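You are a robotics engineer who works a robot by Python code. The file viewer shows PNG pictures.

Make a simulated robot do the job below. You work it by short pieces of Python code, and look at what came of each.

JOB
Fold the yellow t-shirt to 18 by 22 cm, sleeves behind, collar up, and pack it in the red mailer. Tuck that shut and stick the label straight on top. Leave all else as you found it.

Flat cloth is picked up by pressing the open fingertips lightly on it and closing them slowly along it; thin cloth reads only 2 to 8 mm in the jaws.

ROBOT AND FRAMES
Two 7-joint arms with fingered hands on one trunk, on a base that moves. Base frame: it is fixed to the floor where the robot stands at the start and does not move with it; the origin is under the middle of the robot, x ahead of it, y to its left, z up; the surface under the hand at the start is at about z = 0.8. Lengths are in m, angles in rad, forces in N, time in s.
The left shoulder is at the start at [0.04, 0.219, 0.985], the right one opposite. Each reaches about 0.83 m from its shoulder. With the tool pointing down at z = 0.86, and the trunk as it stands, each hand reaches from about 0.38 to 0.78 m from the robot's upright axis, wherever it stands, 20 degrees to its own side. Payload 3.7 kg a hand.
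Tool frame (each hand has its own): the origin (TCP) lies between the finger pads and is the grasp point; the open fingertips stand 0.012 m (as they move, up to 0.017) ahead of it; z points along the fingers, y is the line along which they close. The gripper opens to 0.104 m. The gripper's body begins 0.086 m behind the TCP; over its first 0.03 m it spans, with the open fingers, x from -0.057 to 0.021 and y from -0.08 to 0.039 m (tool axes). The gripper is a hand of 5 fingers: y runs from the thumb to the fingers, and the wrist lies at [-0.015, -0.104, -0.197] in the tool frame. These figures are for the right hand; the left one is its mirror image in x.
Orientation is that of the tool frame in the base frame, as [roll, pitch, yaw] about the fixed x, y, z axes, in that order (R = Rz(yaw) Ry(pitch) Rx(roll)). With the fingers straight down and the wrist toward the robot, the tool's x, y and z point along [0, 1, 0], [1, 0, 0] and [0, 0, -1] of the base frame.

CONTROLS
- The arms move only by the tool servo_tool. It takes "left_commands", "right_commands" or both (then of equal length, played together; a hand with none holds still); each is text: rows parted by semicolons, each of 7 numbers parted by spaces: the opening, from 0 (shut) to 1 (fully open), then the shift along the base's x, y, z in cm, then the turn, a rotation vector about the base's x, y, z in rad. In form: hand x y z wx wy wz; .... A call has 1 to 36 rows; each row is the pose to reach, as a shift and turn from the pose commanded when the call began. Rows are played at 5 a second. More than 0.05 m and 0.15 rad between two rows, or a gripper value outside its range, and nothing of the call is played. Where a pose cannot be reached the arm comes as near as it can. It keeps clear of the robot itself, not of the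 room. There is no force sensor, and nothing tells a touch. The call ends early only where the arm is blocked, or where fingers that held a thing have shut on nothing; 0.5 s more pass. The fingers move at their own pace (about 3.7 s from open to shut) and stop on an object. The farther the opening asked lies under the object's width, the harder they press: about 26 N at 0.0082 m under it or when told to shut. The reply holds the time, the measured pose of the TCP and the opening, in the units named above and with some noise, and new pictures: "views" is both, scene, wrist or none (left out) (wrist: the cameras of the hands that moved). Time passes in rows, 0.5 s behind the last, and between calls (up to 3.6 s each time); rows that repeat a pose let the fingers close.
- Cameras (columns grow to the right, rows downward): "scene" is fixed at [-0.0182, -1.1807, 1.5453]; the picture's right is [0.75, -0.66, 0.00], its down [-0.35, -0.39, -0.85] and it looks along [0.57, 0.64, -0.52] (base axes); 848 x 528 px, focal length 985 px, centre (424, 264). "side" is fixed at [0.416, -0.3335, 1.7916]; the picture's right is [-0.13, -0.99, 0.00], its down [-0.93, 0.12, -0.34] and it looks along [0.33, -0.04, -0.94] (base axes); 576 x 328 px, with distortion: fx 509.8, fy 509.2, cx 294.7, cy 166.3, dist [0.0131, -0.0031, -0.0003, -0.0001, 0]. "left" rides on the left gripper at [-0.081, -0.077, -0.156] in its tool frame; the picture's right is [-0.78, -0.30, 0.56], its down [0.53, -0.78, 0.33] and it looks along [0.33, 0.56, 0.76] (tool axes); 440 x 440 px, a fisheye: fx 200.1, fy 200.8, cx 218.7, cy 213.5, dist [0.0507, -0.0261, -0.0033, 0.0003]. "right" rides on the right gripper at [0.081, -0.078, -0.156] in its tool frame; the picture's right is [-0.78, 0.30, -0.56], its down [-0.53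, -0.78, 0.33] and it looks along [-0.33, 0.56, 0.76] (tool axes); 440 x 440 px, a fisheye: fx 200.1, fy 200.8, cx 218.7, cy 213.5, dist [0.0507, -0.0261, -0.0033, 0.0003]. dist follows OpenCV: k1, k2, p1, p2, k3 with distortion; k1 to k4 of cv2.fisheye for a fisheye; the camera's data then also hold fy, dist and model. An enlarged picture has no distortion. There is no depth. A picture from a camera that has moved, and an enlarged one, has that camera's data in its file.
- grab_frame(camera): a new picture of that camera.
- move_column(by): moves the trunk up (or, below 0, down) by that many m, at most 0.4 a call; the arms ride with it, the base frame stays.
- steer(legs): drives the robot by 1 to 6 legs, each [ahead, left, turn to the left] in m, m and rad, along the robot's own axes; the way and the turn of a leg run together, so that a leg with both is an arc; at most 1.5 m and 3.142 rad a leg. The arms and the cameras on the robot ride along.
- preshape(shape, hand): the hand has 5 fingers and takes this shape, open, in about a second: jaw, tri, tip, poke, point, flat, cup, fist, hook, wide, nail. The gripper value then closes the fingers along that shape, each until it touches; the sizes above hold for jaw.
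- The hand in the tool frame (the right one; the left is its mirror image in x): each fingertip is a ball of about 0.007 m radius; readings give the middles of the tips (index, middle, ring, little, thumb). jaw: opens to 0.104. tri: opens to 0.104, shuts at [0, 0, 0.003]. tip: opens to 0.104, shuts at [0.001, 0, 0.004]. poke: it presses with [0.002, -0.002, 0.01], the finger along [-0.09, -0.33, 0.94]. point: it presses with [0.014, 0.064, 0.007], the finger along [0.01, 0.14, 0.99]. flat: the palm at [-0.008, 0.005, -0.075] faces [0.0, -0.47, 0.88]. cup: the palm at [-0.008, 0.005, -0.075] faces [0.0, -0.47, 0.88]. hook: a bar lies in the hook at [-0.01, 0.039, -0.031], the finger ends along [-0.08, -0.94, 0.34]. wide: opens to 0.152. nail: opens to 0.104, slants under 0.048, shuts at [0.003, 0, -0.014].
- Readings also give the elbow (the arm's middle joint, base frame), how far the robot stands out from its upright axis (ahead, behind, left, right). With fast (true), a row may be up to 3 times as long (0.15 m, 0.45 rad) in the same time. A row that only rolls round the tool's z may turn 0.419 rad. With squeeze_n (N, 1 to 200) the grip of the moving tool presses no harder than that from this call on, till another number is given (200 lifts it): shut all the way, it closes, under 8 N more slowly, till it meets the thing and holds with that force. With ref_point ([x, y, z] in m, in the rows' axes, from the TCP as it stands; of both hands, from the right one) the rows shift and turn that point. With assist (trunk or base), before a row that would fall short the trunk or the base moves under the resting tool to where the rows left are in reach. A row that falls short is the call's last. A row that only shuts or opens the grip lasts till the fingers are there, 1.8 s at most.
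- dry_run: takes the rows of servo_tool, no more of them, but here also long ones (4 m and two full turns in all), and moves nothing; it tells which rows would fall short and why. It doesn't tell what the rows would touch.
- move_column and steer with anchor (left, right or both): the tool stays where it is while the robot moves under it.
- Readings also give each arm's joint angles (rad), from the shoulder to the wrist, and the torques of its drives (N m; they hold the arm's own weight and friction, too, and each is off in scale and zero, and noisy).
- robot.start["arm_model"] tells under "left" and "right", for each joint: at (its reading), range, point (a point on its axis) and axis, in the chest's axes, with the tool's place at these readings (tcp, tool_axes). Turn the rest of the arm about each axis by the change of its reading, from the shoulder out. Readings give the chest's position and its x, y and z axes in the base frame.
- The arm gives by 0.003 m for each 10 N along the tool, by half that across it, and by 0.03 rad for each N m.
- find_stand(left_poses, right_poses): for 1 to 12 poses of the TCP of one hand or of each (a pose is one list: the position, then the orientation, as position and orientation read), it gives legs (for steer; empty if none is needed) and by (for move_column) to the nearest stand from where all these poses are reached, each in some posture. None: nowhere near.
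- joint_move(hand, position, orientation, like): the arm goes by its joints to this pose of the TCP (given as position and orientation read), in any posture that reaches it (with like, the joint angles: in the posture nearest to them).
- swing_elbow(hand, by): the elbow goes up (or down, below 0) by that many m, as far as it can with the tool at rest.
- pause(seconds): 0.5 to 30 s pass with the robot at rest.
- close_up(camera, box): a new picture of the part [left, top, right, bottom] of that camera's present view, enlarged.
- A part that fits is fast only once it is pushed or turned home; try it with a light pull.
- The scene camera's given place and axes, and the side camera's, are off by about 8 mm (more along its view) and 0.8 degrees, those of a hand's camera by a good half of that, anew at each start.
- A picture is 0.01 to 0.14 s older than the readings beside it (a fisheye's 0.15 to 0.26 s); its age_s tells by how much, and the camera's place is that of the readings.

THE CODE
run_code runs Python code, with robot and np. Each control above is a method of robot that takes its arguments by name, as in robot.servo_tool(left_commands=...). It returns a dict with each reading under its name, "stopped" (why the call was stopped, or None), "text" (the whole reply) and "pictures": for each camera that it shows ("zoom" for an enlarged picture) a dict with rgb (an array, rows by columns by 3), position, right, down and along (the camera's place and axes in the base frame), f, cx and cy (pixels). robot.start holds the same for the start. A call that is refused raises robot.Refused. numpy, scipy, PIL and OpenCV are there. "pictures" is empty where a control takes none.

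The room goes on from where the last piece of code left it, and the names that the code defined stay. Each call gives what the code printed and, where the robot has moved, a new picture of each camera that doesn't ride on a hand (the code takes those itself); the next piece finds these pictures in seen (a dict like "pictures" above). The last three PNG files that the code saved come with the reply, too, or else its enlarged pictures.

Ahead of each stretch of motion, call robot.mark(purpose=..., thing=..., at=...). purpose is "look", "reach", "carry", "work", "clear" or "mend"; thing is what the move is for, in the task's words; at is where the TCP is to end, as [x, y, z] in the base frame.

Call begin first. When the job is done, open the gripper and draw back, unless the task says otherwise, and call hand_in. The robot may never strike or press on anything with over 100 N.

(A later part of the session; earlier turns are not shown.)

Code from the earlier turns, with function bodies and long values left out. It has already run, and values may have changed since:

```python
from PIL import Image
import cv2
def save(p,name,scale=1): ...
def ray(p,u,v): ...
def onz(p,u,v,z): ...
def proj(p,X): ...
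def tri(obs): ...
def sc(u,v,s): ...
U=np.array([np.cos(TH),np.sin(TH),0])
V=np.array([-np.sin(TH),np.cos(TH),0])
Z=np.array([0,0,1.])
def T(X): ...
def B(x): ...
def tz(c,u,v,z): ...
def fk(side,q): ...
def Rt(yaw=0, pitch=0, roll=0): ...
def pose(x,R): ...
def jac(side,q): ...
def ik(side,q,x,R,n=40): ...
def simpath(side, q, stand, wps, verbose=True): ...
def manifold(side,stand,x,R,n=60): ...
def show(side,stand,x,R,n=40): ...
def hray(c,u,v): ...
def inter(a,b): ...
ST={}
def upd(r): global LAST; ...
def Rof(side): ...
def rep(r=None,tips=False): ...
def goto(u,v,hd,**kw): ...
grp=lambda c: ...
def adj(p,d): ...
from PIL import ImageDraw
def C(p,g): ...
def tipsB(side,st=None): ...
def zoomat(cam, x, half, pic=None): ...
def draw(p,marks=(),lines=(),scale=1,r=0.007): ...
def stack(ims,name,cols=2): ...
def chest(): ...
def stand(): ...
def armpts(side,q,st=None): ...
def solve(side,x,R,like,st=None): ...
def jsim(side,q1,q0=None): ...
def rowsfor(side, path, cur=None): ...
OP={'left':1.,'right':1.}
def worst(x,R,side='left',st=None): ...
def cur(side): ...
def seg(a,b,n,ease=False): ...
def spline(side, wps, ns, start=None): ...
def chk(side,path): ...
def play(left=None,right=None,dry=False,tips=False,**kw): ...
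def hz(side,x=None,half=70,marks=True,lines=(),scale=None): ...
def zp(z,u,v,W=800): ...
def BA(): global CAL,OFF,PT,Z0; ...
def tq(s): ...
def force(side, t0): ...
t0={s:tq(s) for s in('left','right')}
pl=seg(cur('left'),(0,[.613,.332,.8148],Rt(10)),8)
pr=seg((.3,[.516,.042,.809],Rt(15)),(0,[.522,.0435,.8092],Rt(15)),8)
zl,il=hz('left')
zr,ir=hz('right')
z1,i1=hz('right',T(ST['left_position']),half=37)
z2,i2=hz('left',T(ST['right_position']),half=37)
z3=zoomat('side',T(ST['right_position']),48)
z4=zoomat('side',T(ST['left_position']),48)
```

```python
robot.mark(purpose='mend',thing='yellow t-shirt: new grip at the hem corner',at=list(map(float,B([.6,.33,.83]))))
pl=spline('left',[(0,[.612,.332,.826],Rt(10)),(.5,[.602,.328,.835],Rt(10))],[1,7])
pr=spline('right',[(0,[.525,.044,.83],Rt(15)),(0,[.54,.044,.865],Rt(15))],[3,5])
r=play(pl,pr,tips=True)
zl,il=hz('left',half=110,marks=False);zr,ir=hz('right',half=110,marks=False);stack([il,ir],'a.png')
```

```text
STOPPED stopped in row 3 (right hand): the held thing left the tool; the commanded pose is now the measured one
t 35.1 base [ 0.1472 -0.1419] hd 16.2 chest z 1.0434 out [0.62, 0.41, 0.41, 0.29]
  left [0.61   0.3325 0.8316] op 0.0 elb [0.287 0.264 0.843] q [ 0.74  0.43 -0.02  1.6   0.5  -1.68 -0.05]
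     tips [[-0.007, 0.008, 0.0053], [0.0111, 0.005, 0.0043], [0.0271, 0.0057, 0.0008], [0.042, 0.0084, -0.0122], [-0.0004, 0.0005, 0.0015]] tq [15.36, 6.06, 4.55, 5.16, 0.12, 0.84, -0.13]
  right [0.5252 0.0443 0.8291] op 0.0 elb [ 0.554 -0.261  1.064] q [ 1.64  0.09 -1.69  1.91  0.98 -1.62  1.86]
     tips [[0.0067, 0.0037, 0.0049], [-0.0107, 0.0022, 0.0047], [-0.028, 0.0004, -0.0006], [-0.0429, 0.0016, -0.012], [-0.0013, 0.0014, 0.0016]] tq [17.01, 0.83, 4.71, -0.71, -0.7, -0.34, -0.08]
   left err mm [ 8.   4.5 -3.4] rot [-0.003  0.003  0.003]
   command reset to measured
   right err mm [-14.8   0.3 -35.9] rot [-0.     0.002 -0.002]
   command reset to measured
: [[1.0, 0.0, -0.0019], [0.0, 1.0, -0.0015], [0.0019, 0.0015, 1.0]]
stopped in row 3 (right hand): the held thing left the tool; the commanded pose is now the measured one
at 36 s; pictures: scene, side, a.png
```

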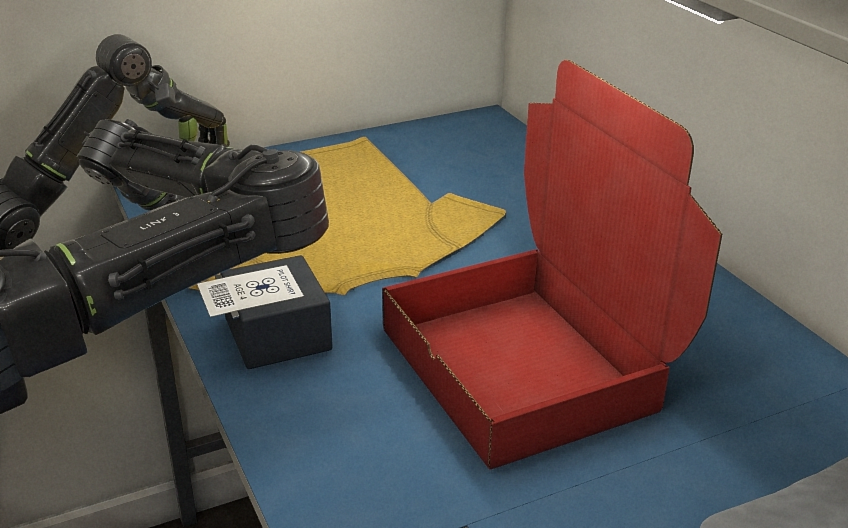

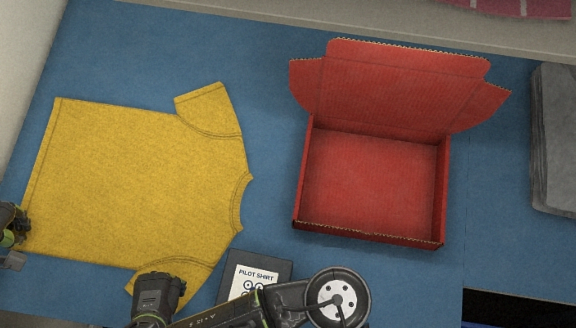

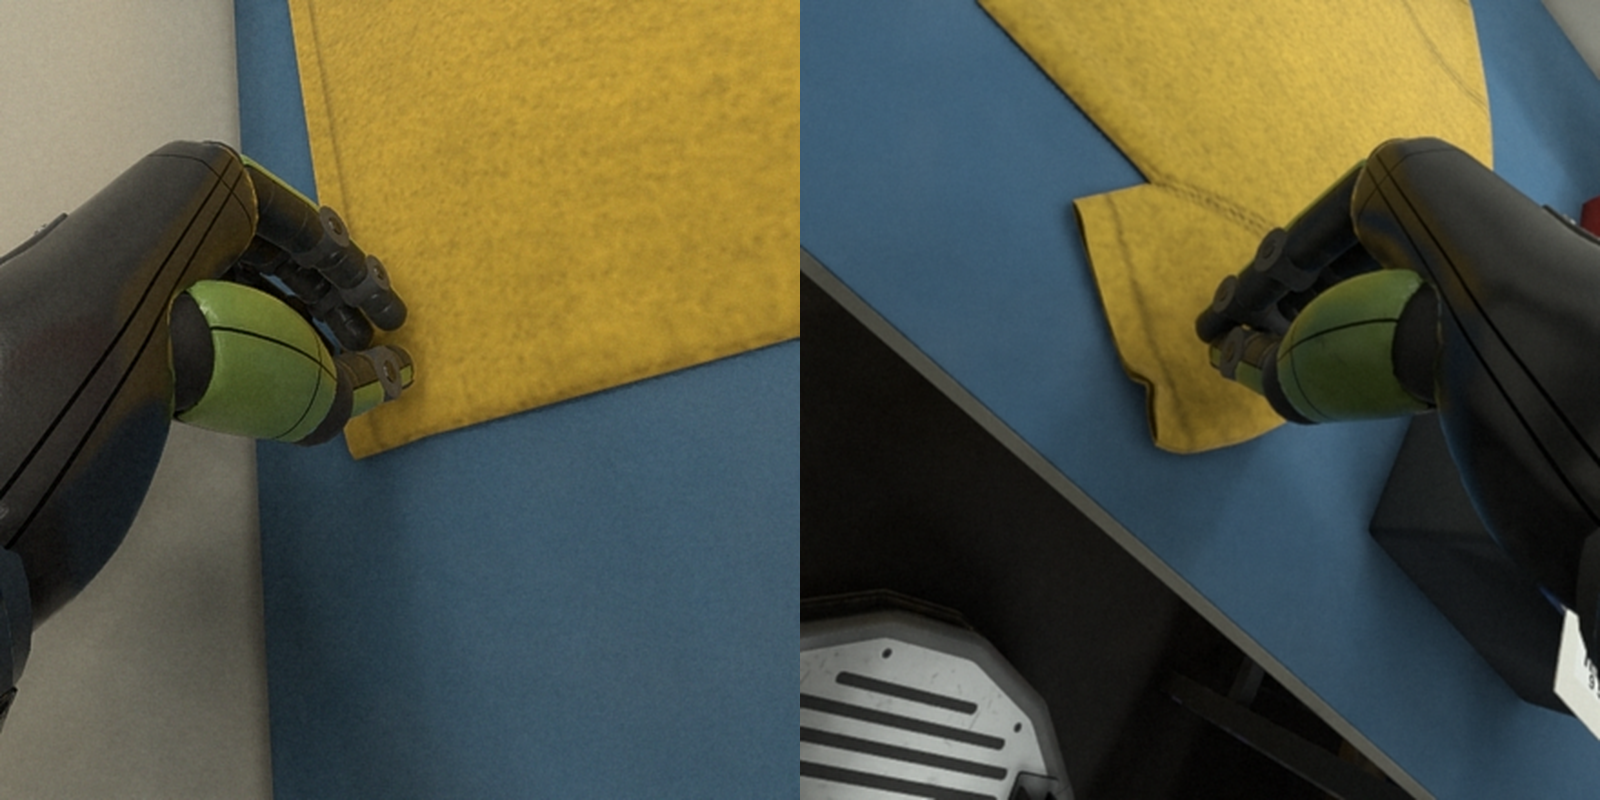

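```python
OP['left']=0.;OP['right']=0.
robot.mark(purpose='mend',thing='yellow t-shirt: wider grip on the near sleeve',at=list(map(float,B([.545,.05,.812]))))
Rr=Rt(15,-1.5)
pl=spline('left',[(.55,[.605,.328,.84],Rt(10))],[11])
pr=spline('right',[(.55,[.533,.046,.826],Rr),(.55,[.533,.046,.816],Rr),(.55,[.533,.046,.8095],Rr)],[9,2,2])
r=play(pl,pr,tips=True);print(force('right',t0['right']))
zr,ir=hz('right',half=80)
pr=seg(cur('right'),(.28,[.5465,.0496,.8095],Rr),8)
r=play(None,pr,tips=True);print(force('right',t0['right']))
zr2,ir2=hz('right',half=80);stack([ir,ir2],'a.png')
```

```text
t 38.7 base [ 0.1473 -0.142 ] hd 16.2 chest z 1.0434 out [0.64, 0.41, 0.42, 0.29]
  left [0.6046 0.328  0.8405] op 0.0557 elb [0.287 0.265 0.845] q [ 0.74  0.43 -0.02  1.63  0.5  -1.72 -0.03]
     tips [[-0.0056, 0.0348, 0.0044], [0.0104, 0.035, 0.0046], [0.0265, 0.0359, -0.0002], [0.0415, 0.0382, -0.0117], [-0.0005, -0.0362, 0.0032]] tq [14.07, 5.73, 5.1, 5.21, 0.04, 0.94, -0.19]
  right [0.5337 0.0457 0.8122] op 0.0566 elb [ 0.555 -0.264  1.052] q [ 1.6   0.1  -1.7   1.87  0.95 -1.59  1.83]
     tips [[0.0058, 0.035, 0.0034], [-0.0104, 0.0347, 0.0034], [-0.0279, 0.0358, 0.0001], [-0.0434, 0.0382, -0.0123], [0.0005, -0.0366, 0.0028]] tq [14.65, 0.2, 3.48, -0.26, -0.34, -0.12, -0.04]
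   left err mm [-0.4 -0.   0.5] rot [-0.003  0.003  0.003]
   right err mm [ 0.7 -0.3  2.7] rot [ 0.005 -0.006 -0.003]
[ 0.5 -1.4  5.3]
t 40.8 base [ 0.1474 -0.1419] hd 16.2 chest z 1.0434 out [0.64, 0.41, 0.42, 0.29]
  left [0.6055 0.3282 0.84  ] op 0.0557 elb [0.288 0.266 0.845] q [ 0.74  0.43 -0.02  1.63  0.5  -1.72 -0.03]
     tips [[-0.0056, 0.0348, 0.0044], [0.0104, 0.035, 0.0046], [0.0265, 0.0359, -0.0002], [0.0415, 0.0382, -0.0117], [-0.0005, -0.0362, 0.0032]] tq [13.75, 6.43, 5.2, 5.53, 0.09, 0.82, -0.12]
  right [0.5474 0.0502 0.8102] op 0.0249 elb [ 0.556 -0.265  1.05 ] q [ 1.6   0.1  -1.7   1.82  0.95 -1.56  1.79]
     tips [[0.0059, 0.0137, 0.0022], [-0.0112, 0.0175, 0.0011], [-0.0273, 0.0171, 0.0001], [-0.0425, 0.0196, -0.0118], [0.0016, -0.0046, -0.0017]] tq [15.21, 0.12, 3.94, 0.07, -0.26, -0.09, -0.02]
   right err mm [0.9 0.6 0.7] rot [ 0.003 -0.003 -0.002]
[ 1.4 -0.7  3.3]
at 42 s; pictures: scene, side, a.png
```

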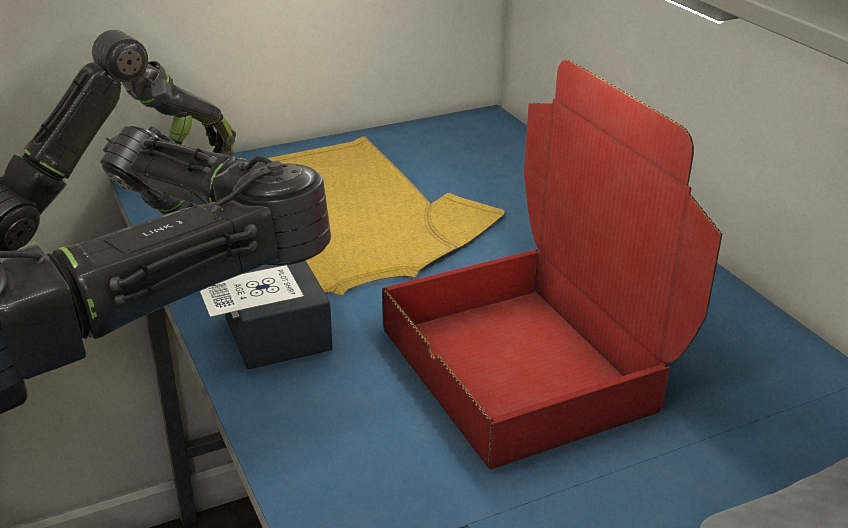

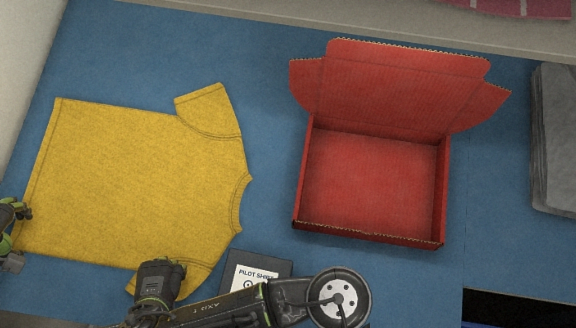

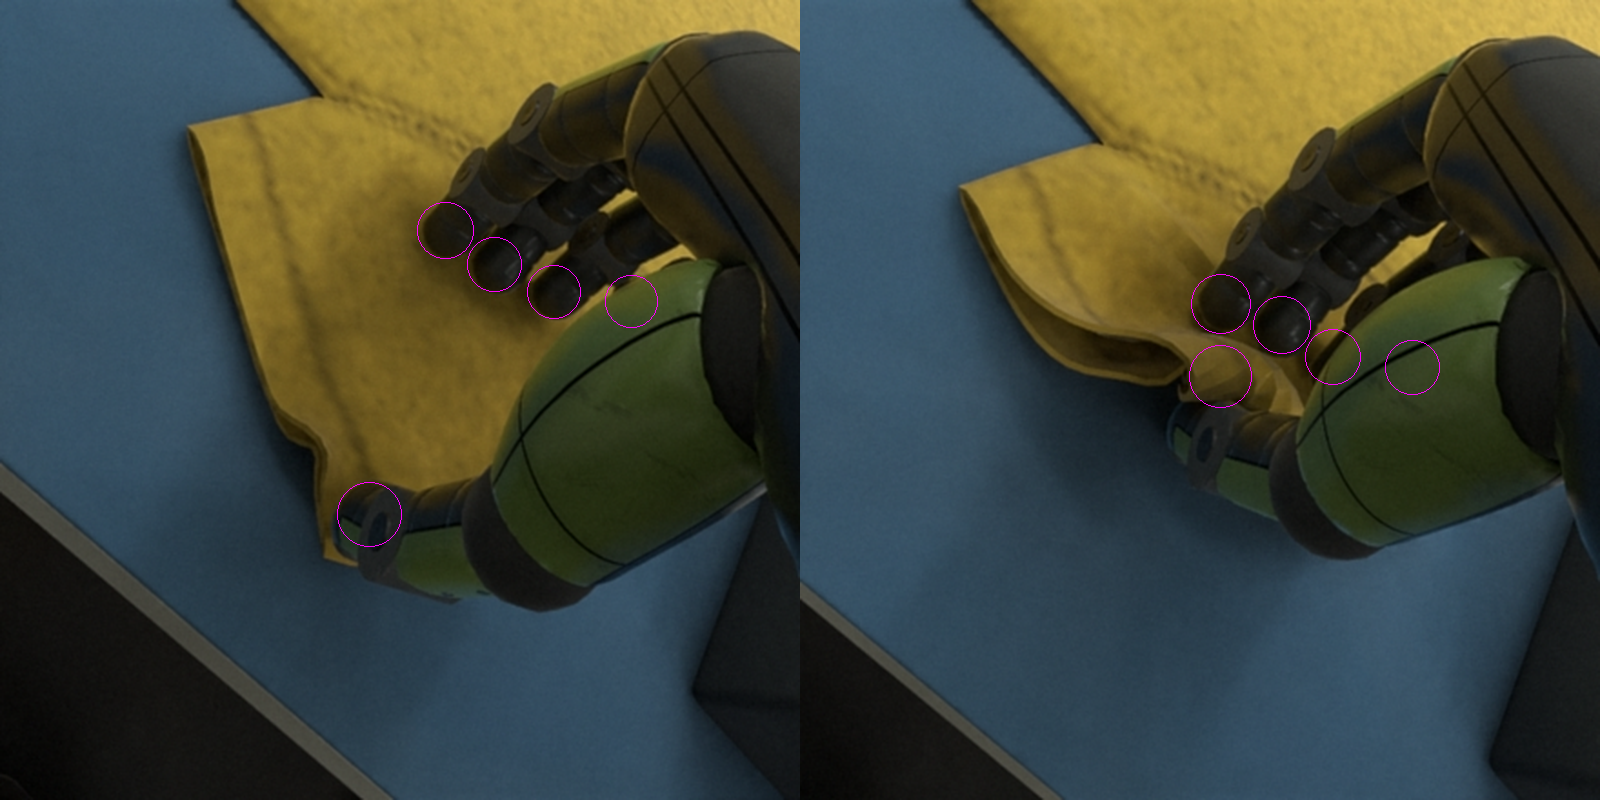

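```python
pr=seg(cur('right'),(0,[.554,.0516,.8098],Rr),7)
r=play(None,pr+[pr[-1]]*2,tips=True);print(force('right',t0['right']))
zr,ir=hz('right',half=80,marks=False)
z3=zoomat('scene',T(ST['right_position']),70)
stack([ir,draw(z3)],'a.png')
```

```text
t 43.9 base [ 0.1472 -0.1419] hd 16.2 chest z 1.0434 out [0.64, 0.41, 0.42, 0.29]
  left [0.6047 0.3284 0.8401] op 0.0557 elb [0.288 0.266 0.845] q [ 0.74  0.43 -0.02  1.63  0.5  -1.72 -0.03]
     tips [[-0.0056, 0.0348, 0.0044], [0.0104, 0.035, 0.0046], [0.0265, 0.0359, -0.0002], [0.0415, 0.0382, -0.0117], [-0.0005, -0.0362, 0.0032]] tq [14.81, 5.72, 4.91, 5.47, -0.01, 0.85, -0.09]
  right [0.5533 0.0528 0.8116] op 0.005 elb [ 0.556 -0.266  1.05 ] q [ 1.6   0.11 -1.7   1.8   0.95 -1.54  1.76]
     tips [[0.0028, 0.011, 0.0051], [-0.0118, 0.0085, 0.0014], [-0.0275, 0.006, 0.0001], [-0.0435, 0.0078, -0.0125], [-0.0008, -0.0026, 0.0004]] tq [15.55, 1.55, 3.08, -0.58, -0.3, -0.89, -0.11]
   right err mm [-0.7  1.2  1.8] rot [ 0.007 -0.002 -0.   ]
[-0.5  2.1  3.2]
at 44 s; pictures: scene, side, a.png
```

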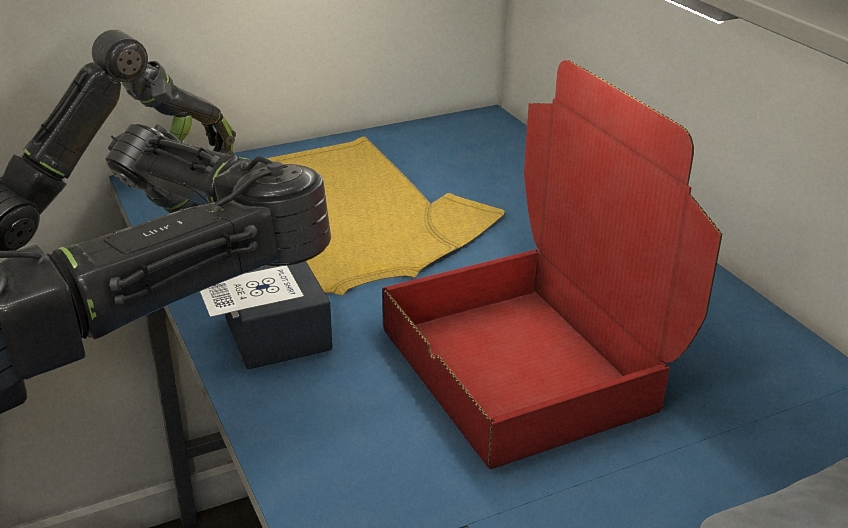

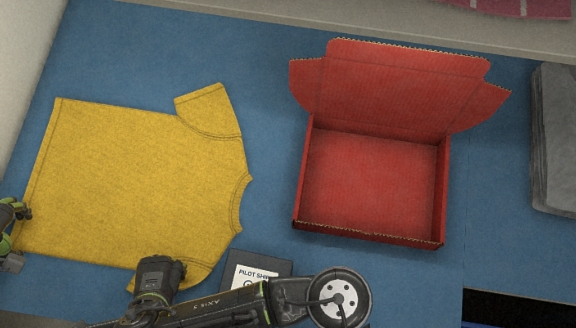

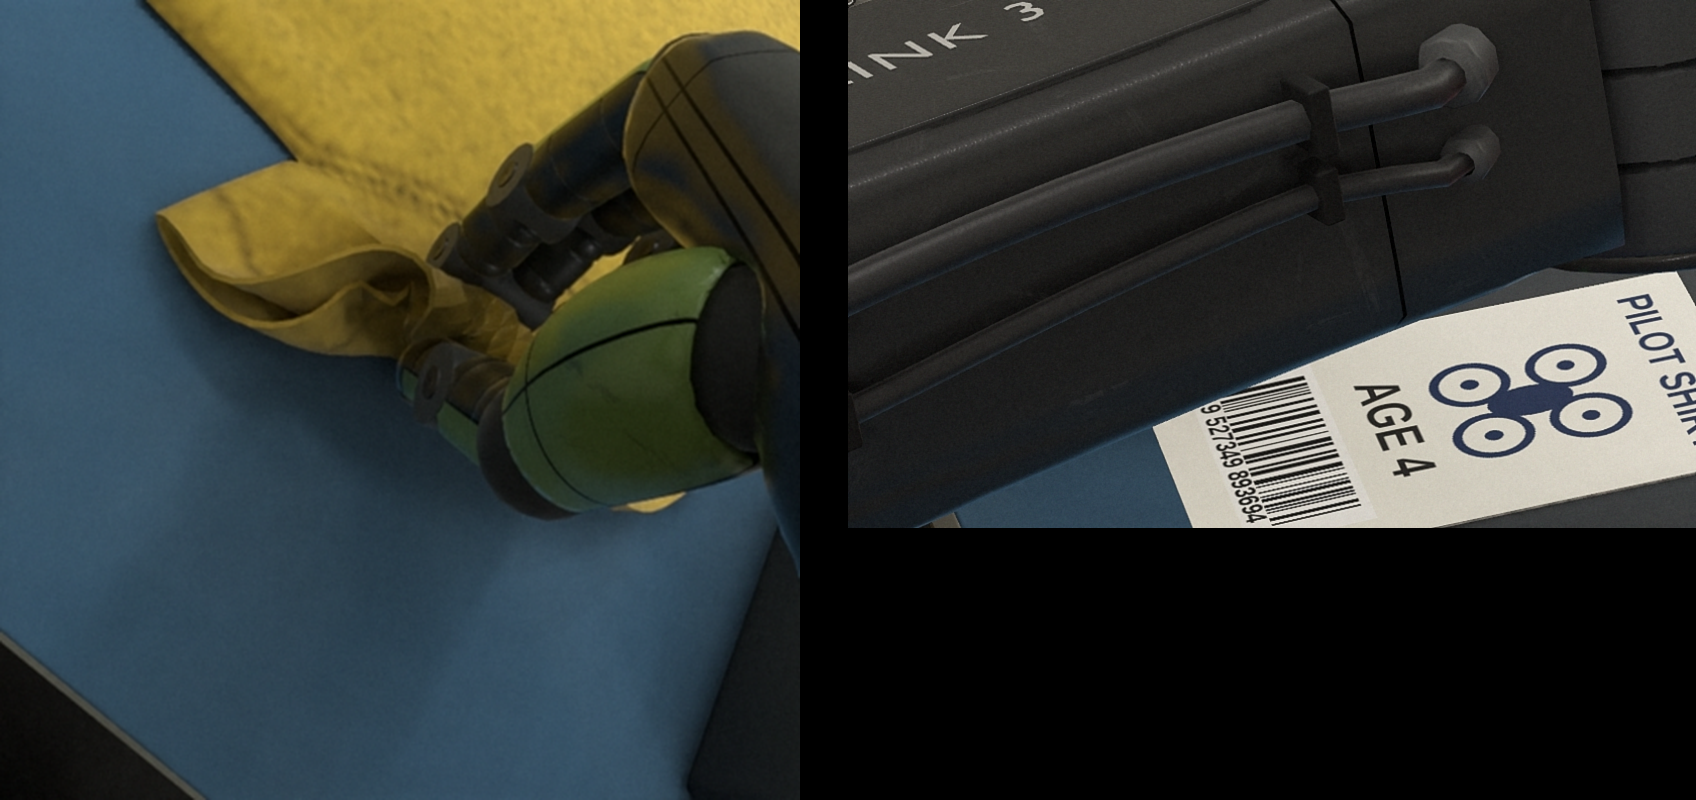

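```python
robot.mark(purpose='work',thing='yellow t-shirt: fold the near side',at=list(map(float,B([.735,.05,.825]))))
pr=spline('right',[(0,[.56,.051,.835],Rr),(0,[.585,.05,.872],Rt(15)),(0,[.625,.048,.893],Rt(15))],[3,4,4])
r=play(None,pr,tips=True)
zl,il=hz('left',[.6,.22,.81],half=130,marks=False);zr,ir=hz('right',[.6,.15,.83],half=110,marks=False);stack([il,ir],'a.png')
```

```text
t 47.0 base [ 0.1472 -0.1419] hd 16.2 chest z 1.0422 out [0.64, 0.41, 0.42, 0.31]
  left [0.605  0.3281 0.8401] op 0.0557 elb [0.288 0.266 0.844] q [ 0.74  0.43 -0.02  1.64  0.5  -1.72 -0.03]
     tips [[-0.0056, 0.0348, 0.0044], [0.0104, 0.035, 0.0046], [0.0265, 0.0359, -0.0002], [0.0415, 0.0382, -0.0117], [-0.0005, -0.0362, 0.0032]] tq [14.14, 6.7, 4.93, 5.45, 0.1, 0.89, -0.09]
  right [0.6253 0.048  0.8932] op 0.005 elb [ 0.557 -0.287  1.09 ] q [ 1.72  0.18 -1.59  1.63  1.08 -1.51  1.5 ]
     tips [[0.0028, 0.011, 0.0051], [-0.0118, 0.0085, 0.0014], [-0.0283, 0.006, 0.0004], [-0.0437, 0.0069, -0.012], [-0.0028, -0.0028, 0.0007]] tq [18.66, 1.22, 4.68, -0.8, -0.78, 0.03, -0.01]
   right err mm [0.3 0.  0.2] rot [ 0.002  0.002 -0.002]
at 47 s; pictures: scene, side, a.png
```

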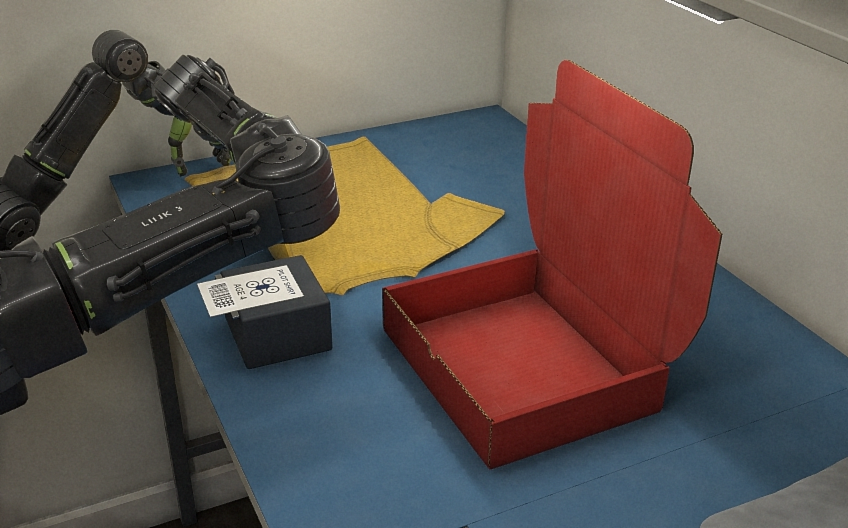

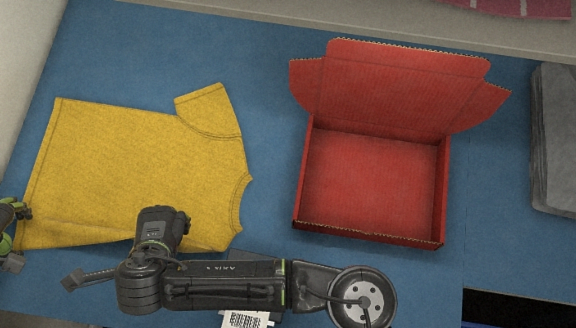

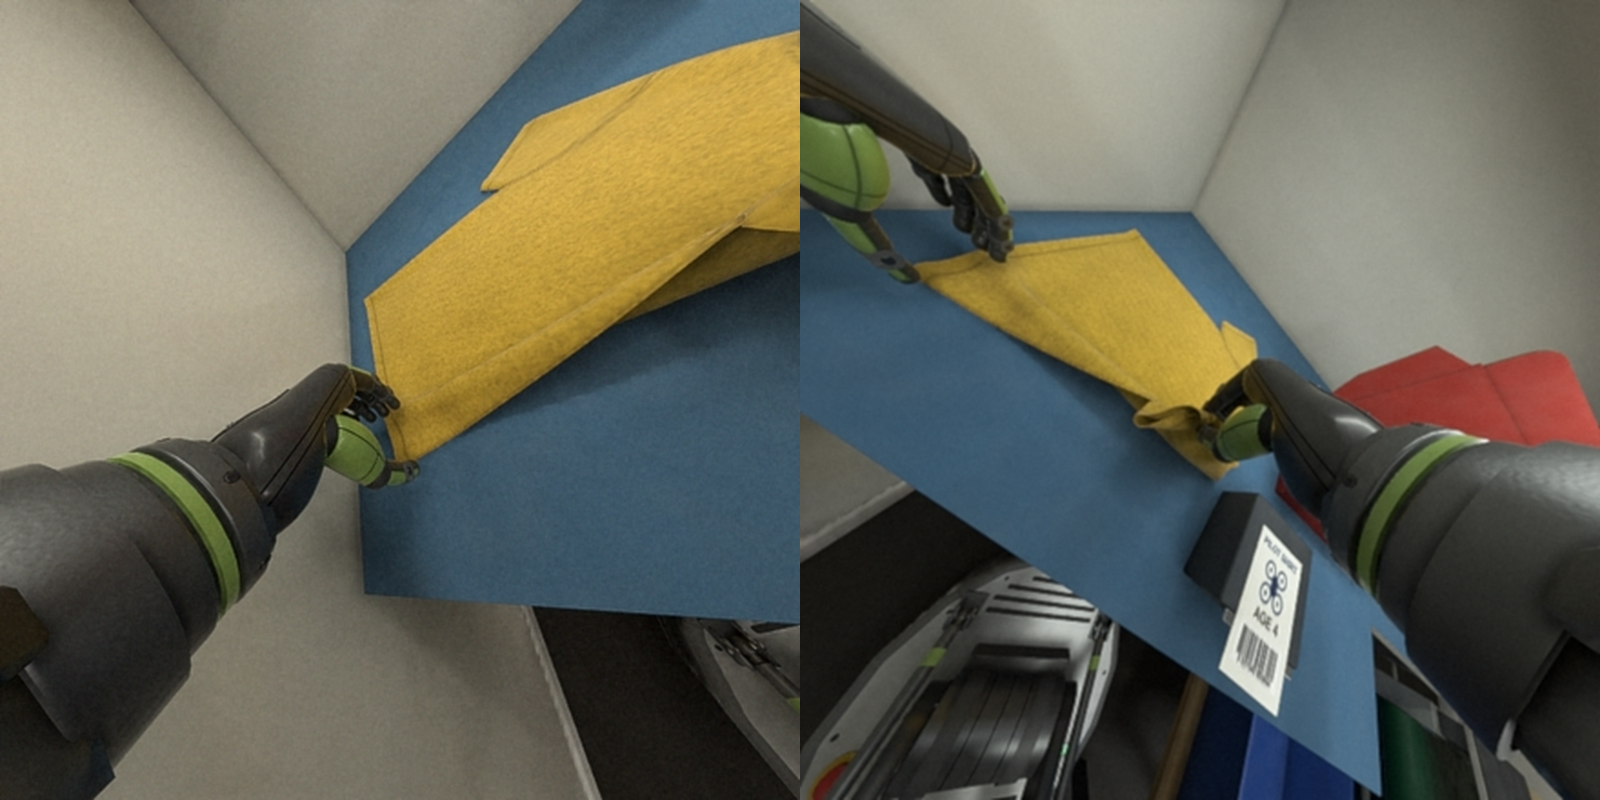

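```python
za=zoomat('side',[.62,.24,.81],85);zb,_=hz('right',[.61,.25,.815],half=42);zc,_=hz('left',[.6,.27,.81],half=80);zd=zoomat('scene',[.62,.3,.81],70)
def grid(u0,u1,v0,v1,z,st=.05):
    return [[[u,v0,z],[u,v1,z]] for u in np.arange(u0,u1+1e-6,st)]+[[[u0,v,z],[u1,v,z]] for v in np.arange(v0,v1+1e-6,st)]
g=grid(.55,.7,.1,.4,.804)
stack([draw(za,(),g,scale=850/576),draw(zd,(),()),draw(zb,(),g,scale=850/440),draw(zc,(),g,scale=850/440)],'a.png')
```

```text
at 47 s; pictures: a.png
```

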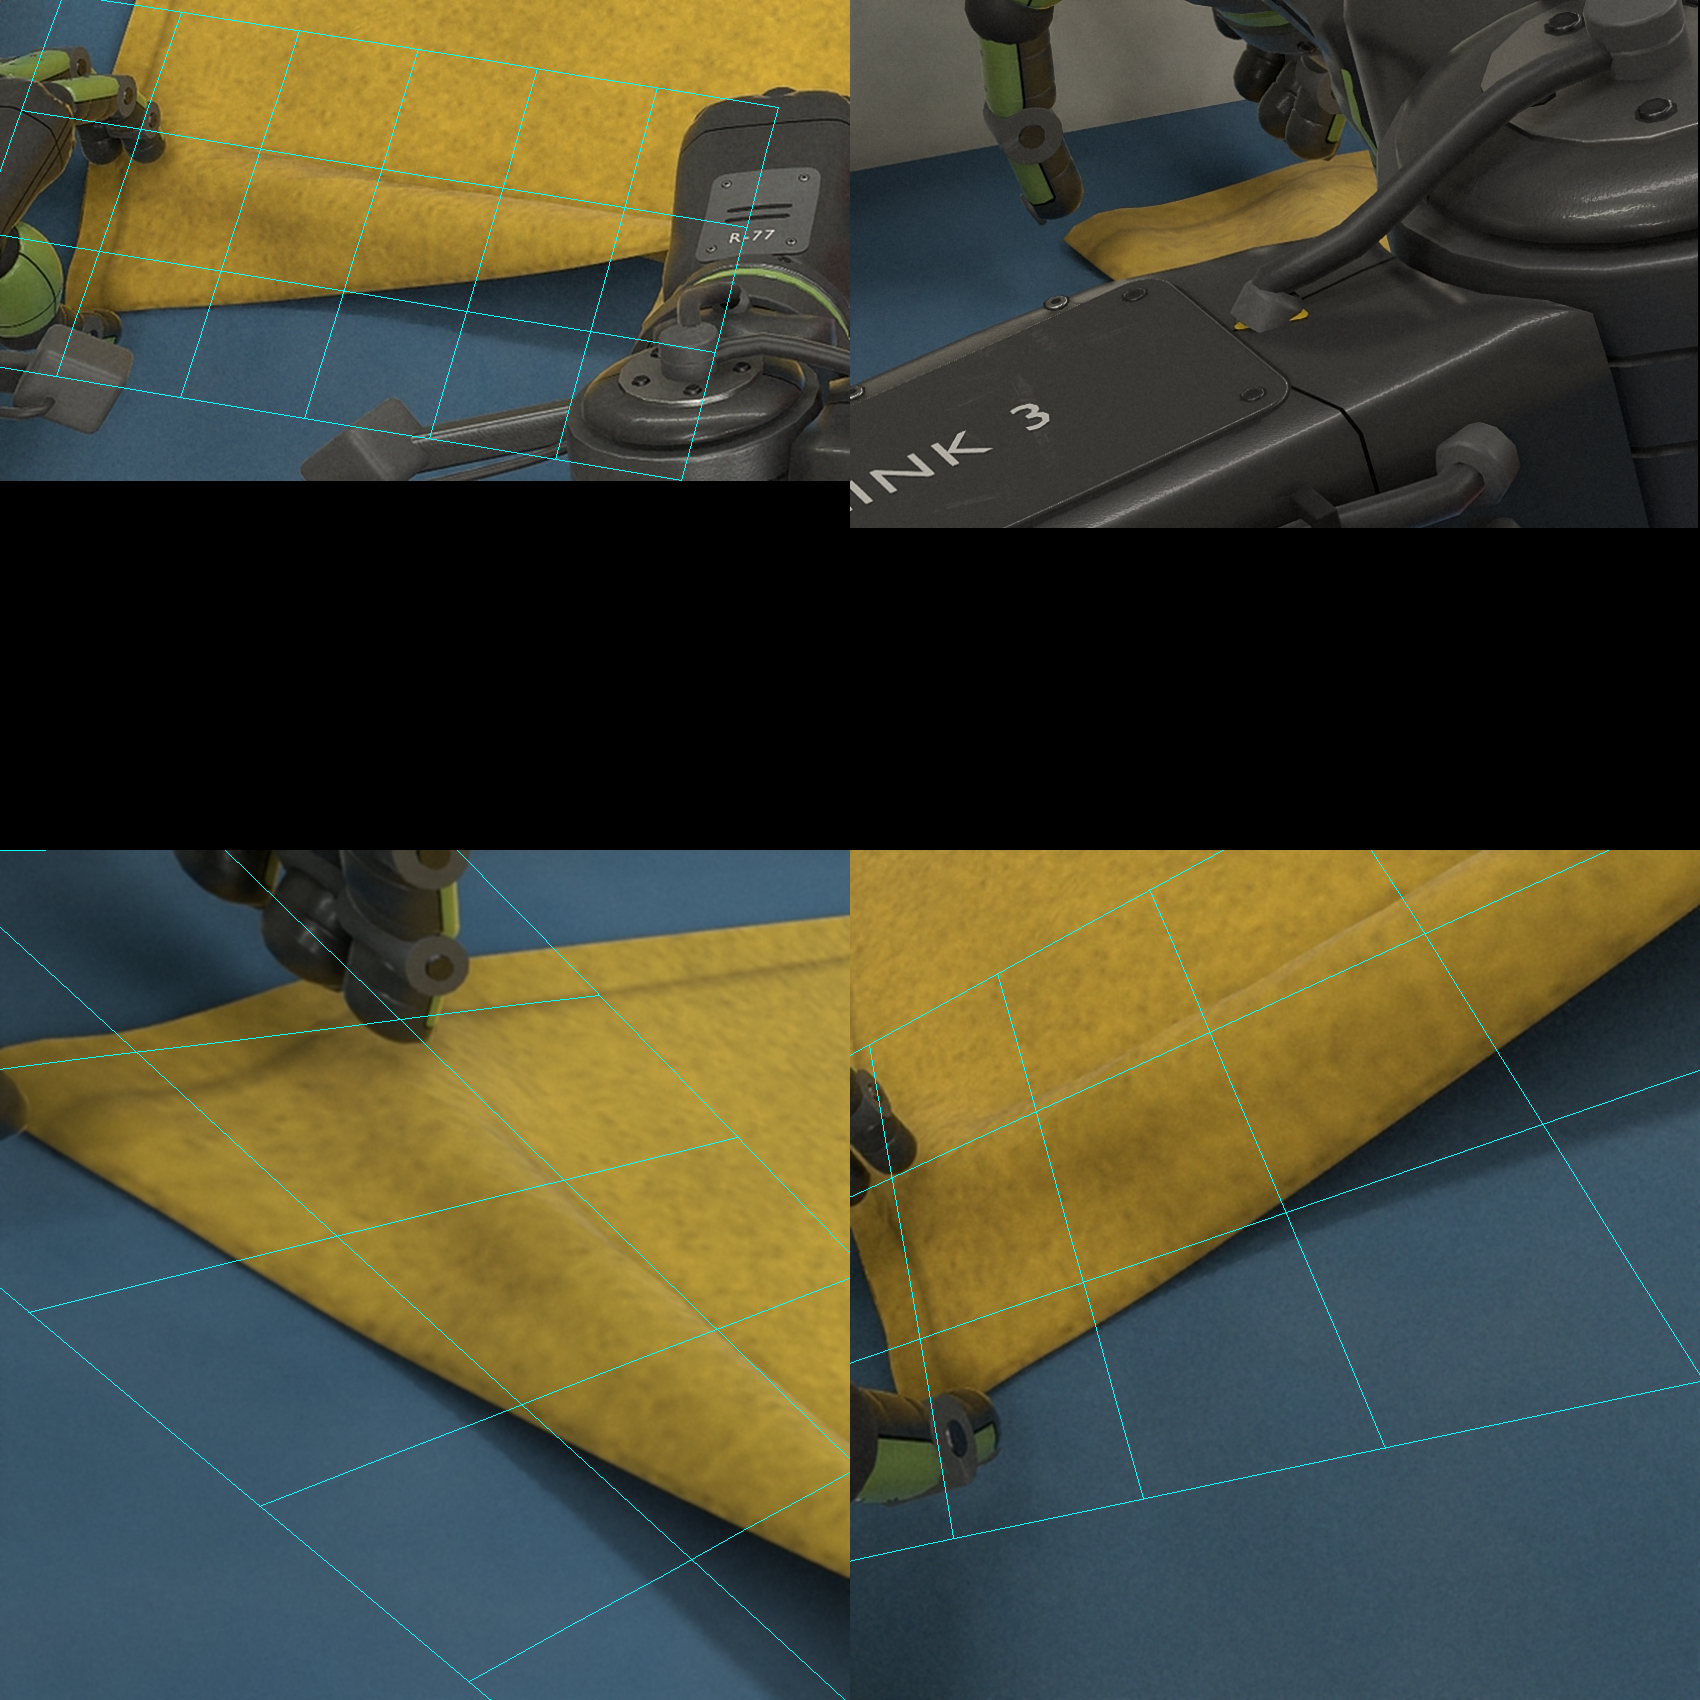

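```python
def px(z,u,v,W): return sc(u,v,W/z['rgb'].shape[1])
def curve3(zA,ptsA,WA,zB,ptsB,WB):
    pb=np.array([px(zB,u,v,WB) for u,v in ptsB]);pb=np.concatenate([np.linspace(a,b,30) for a,b in zip(pb[:-1],pb[1:])])
    for u,v in ptsA:
        best=min(((np.min(np.linalg.norm(pb-proj(zB,onz(zA,*px(zA,u,v,WA),h)),axis=1)),h) for h in np.arange(.79,.92,.001)))
        print(T(onz(zA,*px(zA,u,v,WA),best[1])),round(best[0],2))
curve3(za,[(120,310),(250,303),(350,292),(450,281),(550,268),(635,256)],850,zl,[(415,458),(500,402),(560,362),(617,322),(680,272),(743,225)],800)
def ymask(p):
    hsv=cv2.cvtColor(p['rgb'],cv2.COLOR_RGB2HSV);return (hsv[...,0]>15)&(hsv[...,0]<32)&(hsv[...,1]>130)&(hsv[...,2]>60)
def ortho(p,u0,u1,v0,v1,z,res=0.0007,gs=.05,extra=()):
    us=np.arange(u1,u0,-res);vs=np.arange(v1,v0,-res);UU,VV=np.meshgrid(us,vs,indexing='ij')
    X=UU[...,None]*U+VV[...,None]*V+z*Z-p['position']
    c=np.stack([X@p['right'],X@p['down'],X@p['along']],-1);fx=p['f'];fy=p.get('fy',fx)
    if p.get('model')=='fisheye':
        r=np.hypot(c[...,0],c[...,1]);th=np.arctan2(r,c[...,2]);k=p['dist'];td=th*(1+k[0]*th**2+k[1]*th**4+k[2]*th**6+k[3]*th**8);x,y=c[...,0]/r*td,c[...,1]/r*td
    else:
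        x,y=c[...,0]/c[...,2],c[...,1]/c[...,2]
        if p.get('model')=='radial':
            k=p['dist'];r2=x*x+y*y;g=1+k[0]*r2+k[1]*r2*r2;x,y=x*g,y*g
    im=cv2.remap(p['rgb'],(fx*x+p['cx']).astype('f4'),(fy*y+p['cy']).astype('f4'),cv2.INTER_CUBIC)
    im=Image.fromarray(im);d=ImageDraw.Draw(im,'RGBA')
    if gs:
      for u in np.arange(np.ceil(u0/gs)*gs,u1,gs):y_=(u1-u)/res;d.line([0,y_,im.width,y_],fill=(255,255,255,90));d.text((2,y_),'%.2f'%u)
      for v in np.arange(np.ceil(v0/gs)*gs,v1,gs):x_=(v1-v)/res;d.line([x_,0,x_,im.height],fill=(255,255,255,90));d.text((x_+2,2),'%.2f'%v)
    for u,v in extra: d.ellipse([(v1-v)/res-3,(u1-u)/res-3,(v1-v)/res+3,(u1-u)/res+3],outline=(255,0,255))
    return im
def top(u0=.5,u1=1.03,v0=-.12,v1=.43,z=.805,name='t.png',res=.0005,half=None,**k):
    zz=zoomat('side',[(u0+u1)/2,(v0+v1)/2,z],half or min(287,int(max((v1-v0),(u1-u0)*1.75)*270)))
    im=ortho(zz,u0,u1,v0,v1,z,res,**k);im.save(name);return zz
zz=top()
```

```text
[0.5749 0.3109 0.847 ] 0.34
[0.5832 0.2539 0.867 ] 0.15
[0.5935 0.2211 0.862 ] 0.09
[0.6038 0.1871 0.859 ] 0.12
[0.6112 0.1426 0.883 ] 0.23
[0.6218 0.1168 0.873 ] 1.69
at 47 s; pictures: t.png
```

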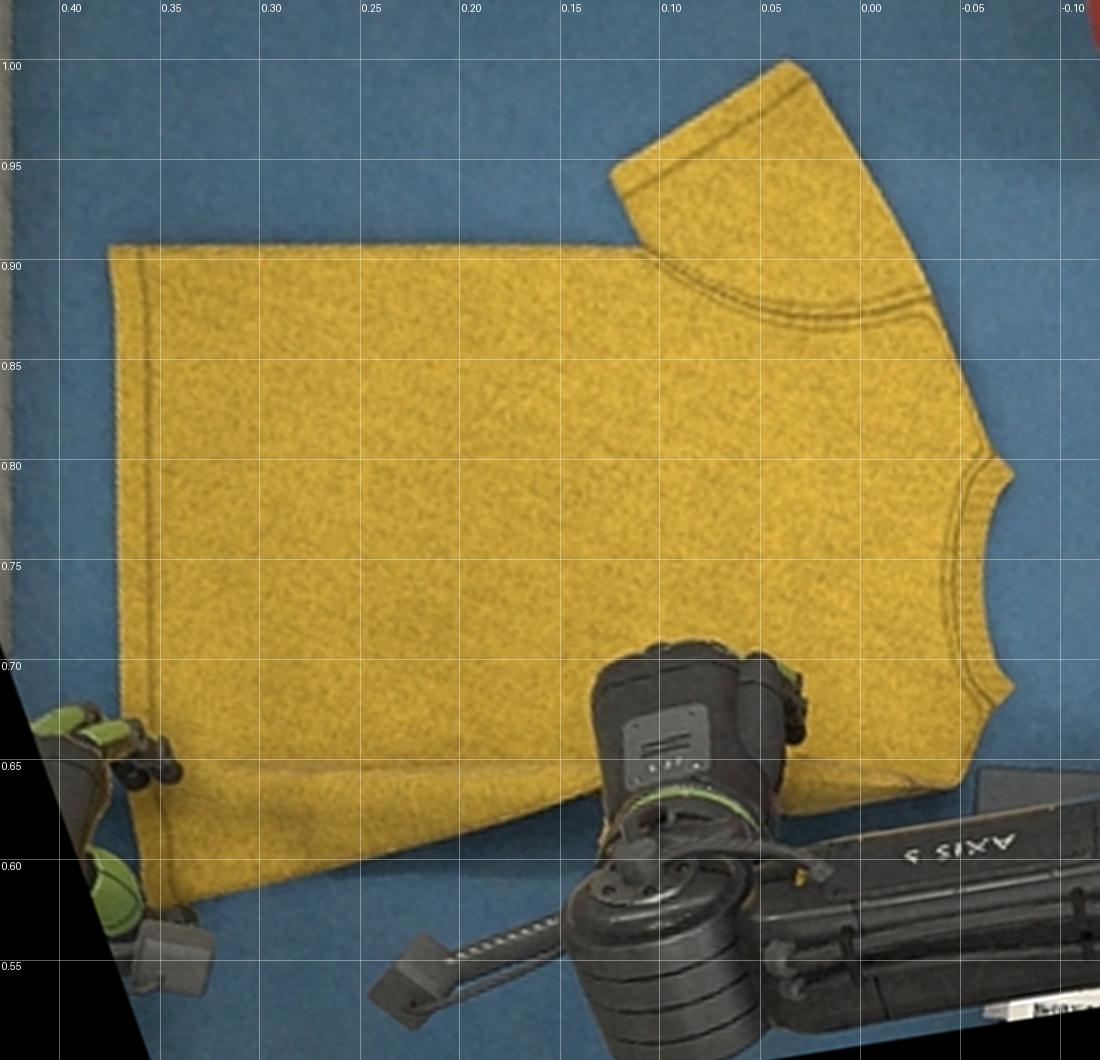

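```python
def thumbloc(o): return np.array([0,-(0.008+0.052*o),0.003])
def bythumb(o,x,R): return (o,np.array(x)-T(R@thumbloc(o)),R)
def bytool(o,x,R,loc): return (o,np.array(x)-T(R@np.array(loc)),R)
Rs=Rt(8,40)
wp=[bythumb(.62,[.575,.25,.845],Rt(8,25)),bythumb(.65,[.598,.17,.822],Rs),bythumb(.65,[.633,.165,.8155],Rs)]
pl=spline('left',wp,[5,5,4])
sw=spline('left',[bythumb(.6,[.625,.25,.8155],Rs),bythumb(.5,[.612,.335,.8155],Rs)],[5,5],start=pl[-1])
play(pl+sw,None,dry=True)
simpath('left',ST['left_joint angles'],stand(),[(w[1],w[2]) for w in wp+[sw[4],sw[-1]]])
```

```text
24 rows {'left': (np.float64(0.021), 0.088)} ['every row is in reach'] worst elbow v 0.396
left [0.61 0.25 0.86] err 0.000 0.00 elb [0.24 0.22 0.78] maxv 0.25 wr [0.43 0.24 1.  ] [ 0.4  0.3  0.   2.1  0.4 -1.4  0. ]
left [0.63 0.17 0.85] err 0.000 0.00 elb [0.2  0.14 0.74] maxv 0.20 wr [0.42 0.16 0.94] [ 0.2  0.1 -0.1  2.2  0.1 -1.   0.1]
left [0.66 0.17 0.84] err 0.000 0.00 elb [0.23 0.14 0.75] maxv 0.14 wr [0.46 0.16 0.93] [ 0.3  0.1 -0.1  2.   0.1 -1.   0.1]
left [0.65 0.25 0.84] err 0.000 0.00 elb [0.21 0.2  0.76] maxv 0.20 wr [0.45 0.24 0.93] [ 0.3  0.3 -0.   1.9  0.4 -0.9  0. ]
left [0.64 0.34 0.84] err 0.000 0.00 elb [0.18 0.26 0.78] maxv 0.26 wr [0.43 0.32 0.92] [ 0.3  0.5  0.1  1.8  0.6 -0.8 -0.1]
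at 47 s; pictures: scene, side
```

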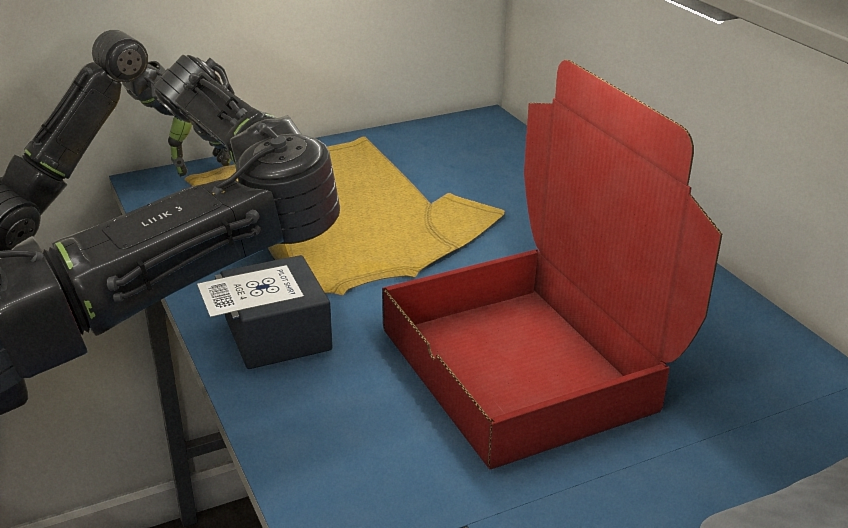

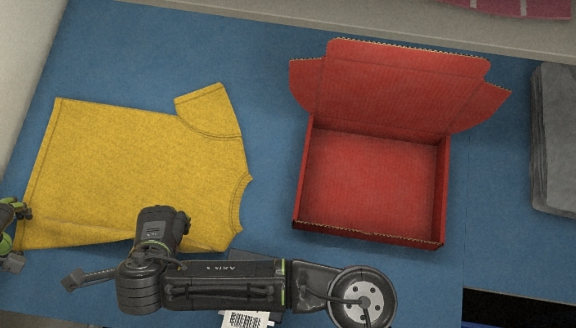

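```python
robot.mark(purpose='reach',thing='yellow t-shirt, near side edge',at=list(map(float,B(sw[-1][1]))))
pl=spline('left',[bythumb(.62,[.575,.25,.845],Rt(8,25)),bythumb(.65,[.602,.165,.818],Rs)],[5,6])
r=play(pl,None,tips=True)
zl,il=hz('left',half=90,marks=True);zr,ir=hz('right',[.62,.16,.82],half=50,marks=False);stack([il,ir],'a.png')
```

```text
t 50.2 base [ 0.1472 -0.1419] hd 16.2 chest z 1.0438 out [0.6, 0.41, 0.35, 0.31]
  left [0.631  0.1697 0.8475] op 0.0678 elb [0.196 0.172 0.749] q [ 0.25  0.23 -0.2   2.14  0.08 -1.    0.22]
     tips [[-0.0057, 0.0401, 0.0046], [0.0121, 0.0398, 0.0035], [0.0281, 0.0413, -0.0002], [0.0431, 0.0423, -0.012], [0.0004, -0.0408, 0.0034]] tq [9.17, 3.8, 4.79, 5.53, -0.14, 1.38, -0.23]
  right [0.6246 0.0477 0.8926] op 0.005 elb [ 0.557 -0.287  1.091] q [ 1.72  0.17 -1.6   1.63  1.07 -1.51  1.5 ]
     tips [[0.0028, 0.011, 0.0051], [-0.0118, 0.0085, 0.0014], [-0.0283, 0.006, 0.0004], [-0.0437, 0.0069, -0.012], [-0.0028, -0.0028, 0.0007]] tq [19.02, 1.02, 4.84, -0.99, -0.79, 0.04, -0.05]
   left err mm [-0.8  0.5  0.3] rot [-0.     0.004  0.   ]
at 50 s; pictures: scene, side, a.png
```

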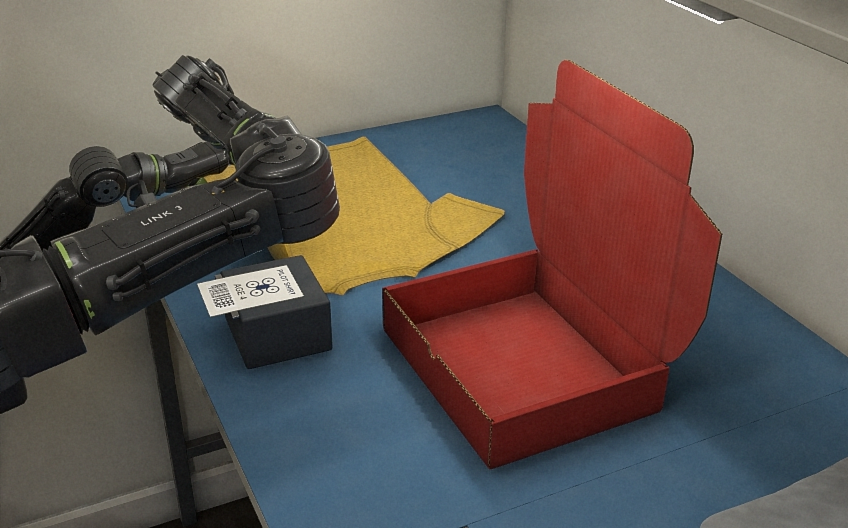

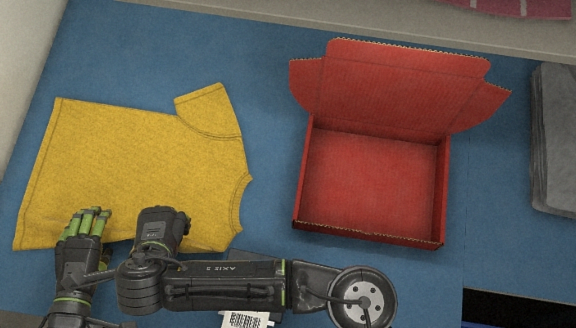

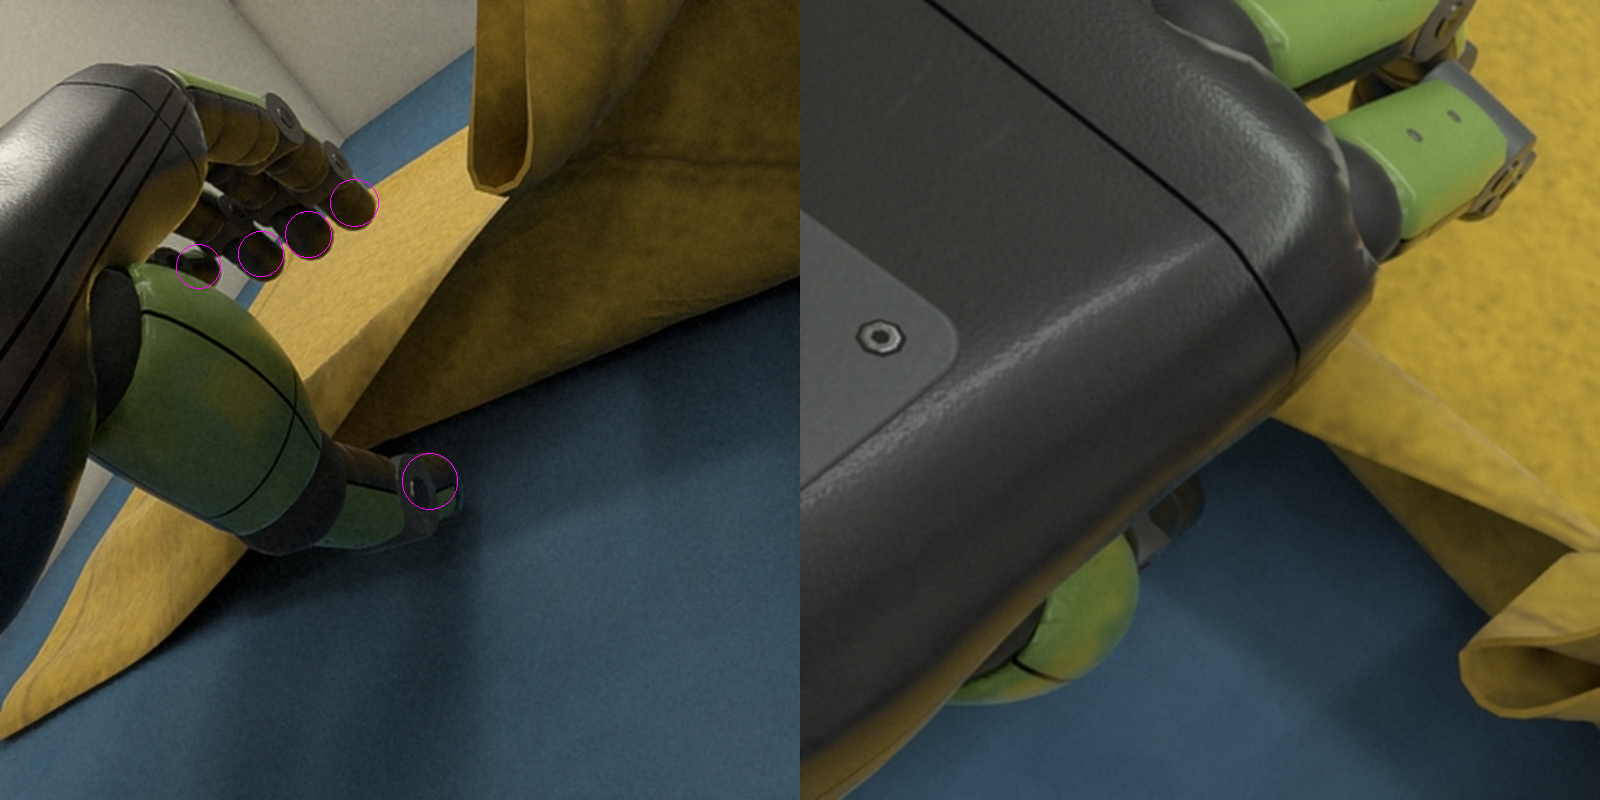

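```python
for u,v in [(800,277),(600,355),(380,445),(165,635),(0,740)]: print('base',T(onz(zl,*px(zl,u,v,800),.806)))
print('armpit',T(tri([(zl,*px(zl,507,197,800)),(zr,*px(zr,775,550,800))])[0]))
curve3(zr,[(480,418),(560,453),(660,498),(775,550)],800,zl,[(507,197),(440,280),(380,365),(330,430),(245,545),(165,635)],800)
curve3(za,[(250,303),(350,292),(450,281),(550,268),(635,256)],850,zl,[(507,197),(440,280),(380,365),(330,430),(245,545),(165,635),(0,740)],800)
```

```text
base [0.6366 0.077  0.806 ]
base [0.6393 0.1274 0.806 ]
base [0.6415 0.2045 0.806 ]
base [0.5961 0.2787 0.806 ]
base [0.5758 0.3519 0.806 ]
armpit [0.6194 0.1082 0.8663]
[0.6092 0.1533 0.851 ] 0.52
[0.6123 0.14   0.856 ] 0.27
[0.6162 0.1231 0.862 ] 1.01
[0.6218 0.1035 0.867 ] 28.93
[0.5891 0.282  0.81  ] 0.88
[0.5985 0.2412 0.818 ] 0.61
[0.607 0.198 0.833] 1.06
[0.6159 0.1559 0.848 ] 0.79
[0.6236 0.121  0.861 ] 0.99
at 50 s; pictures: none, as the robot has not moved
```

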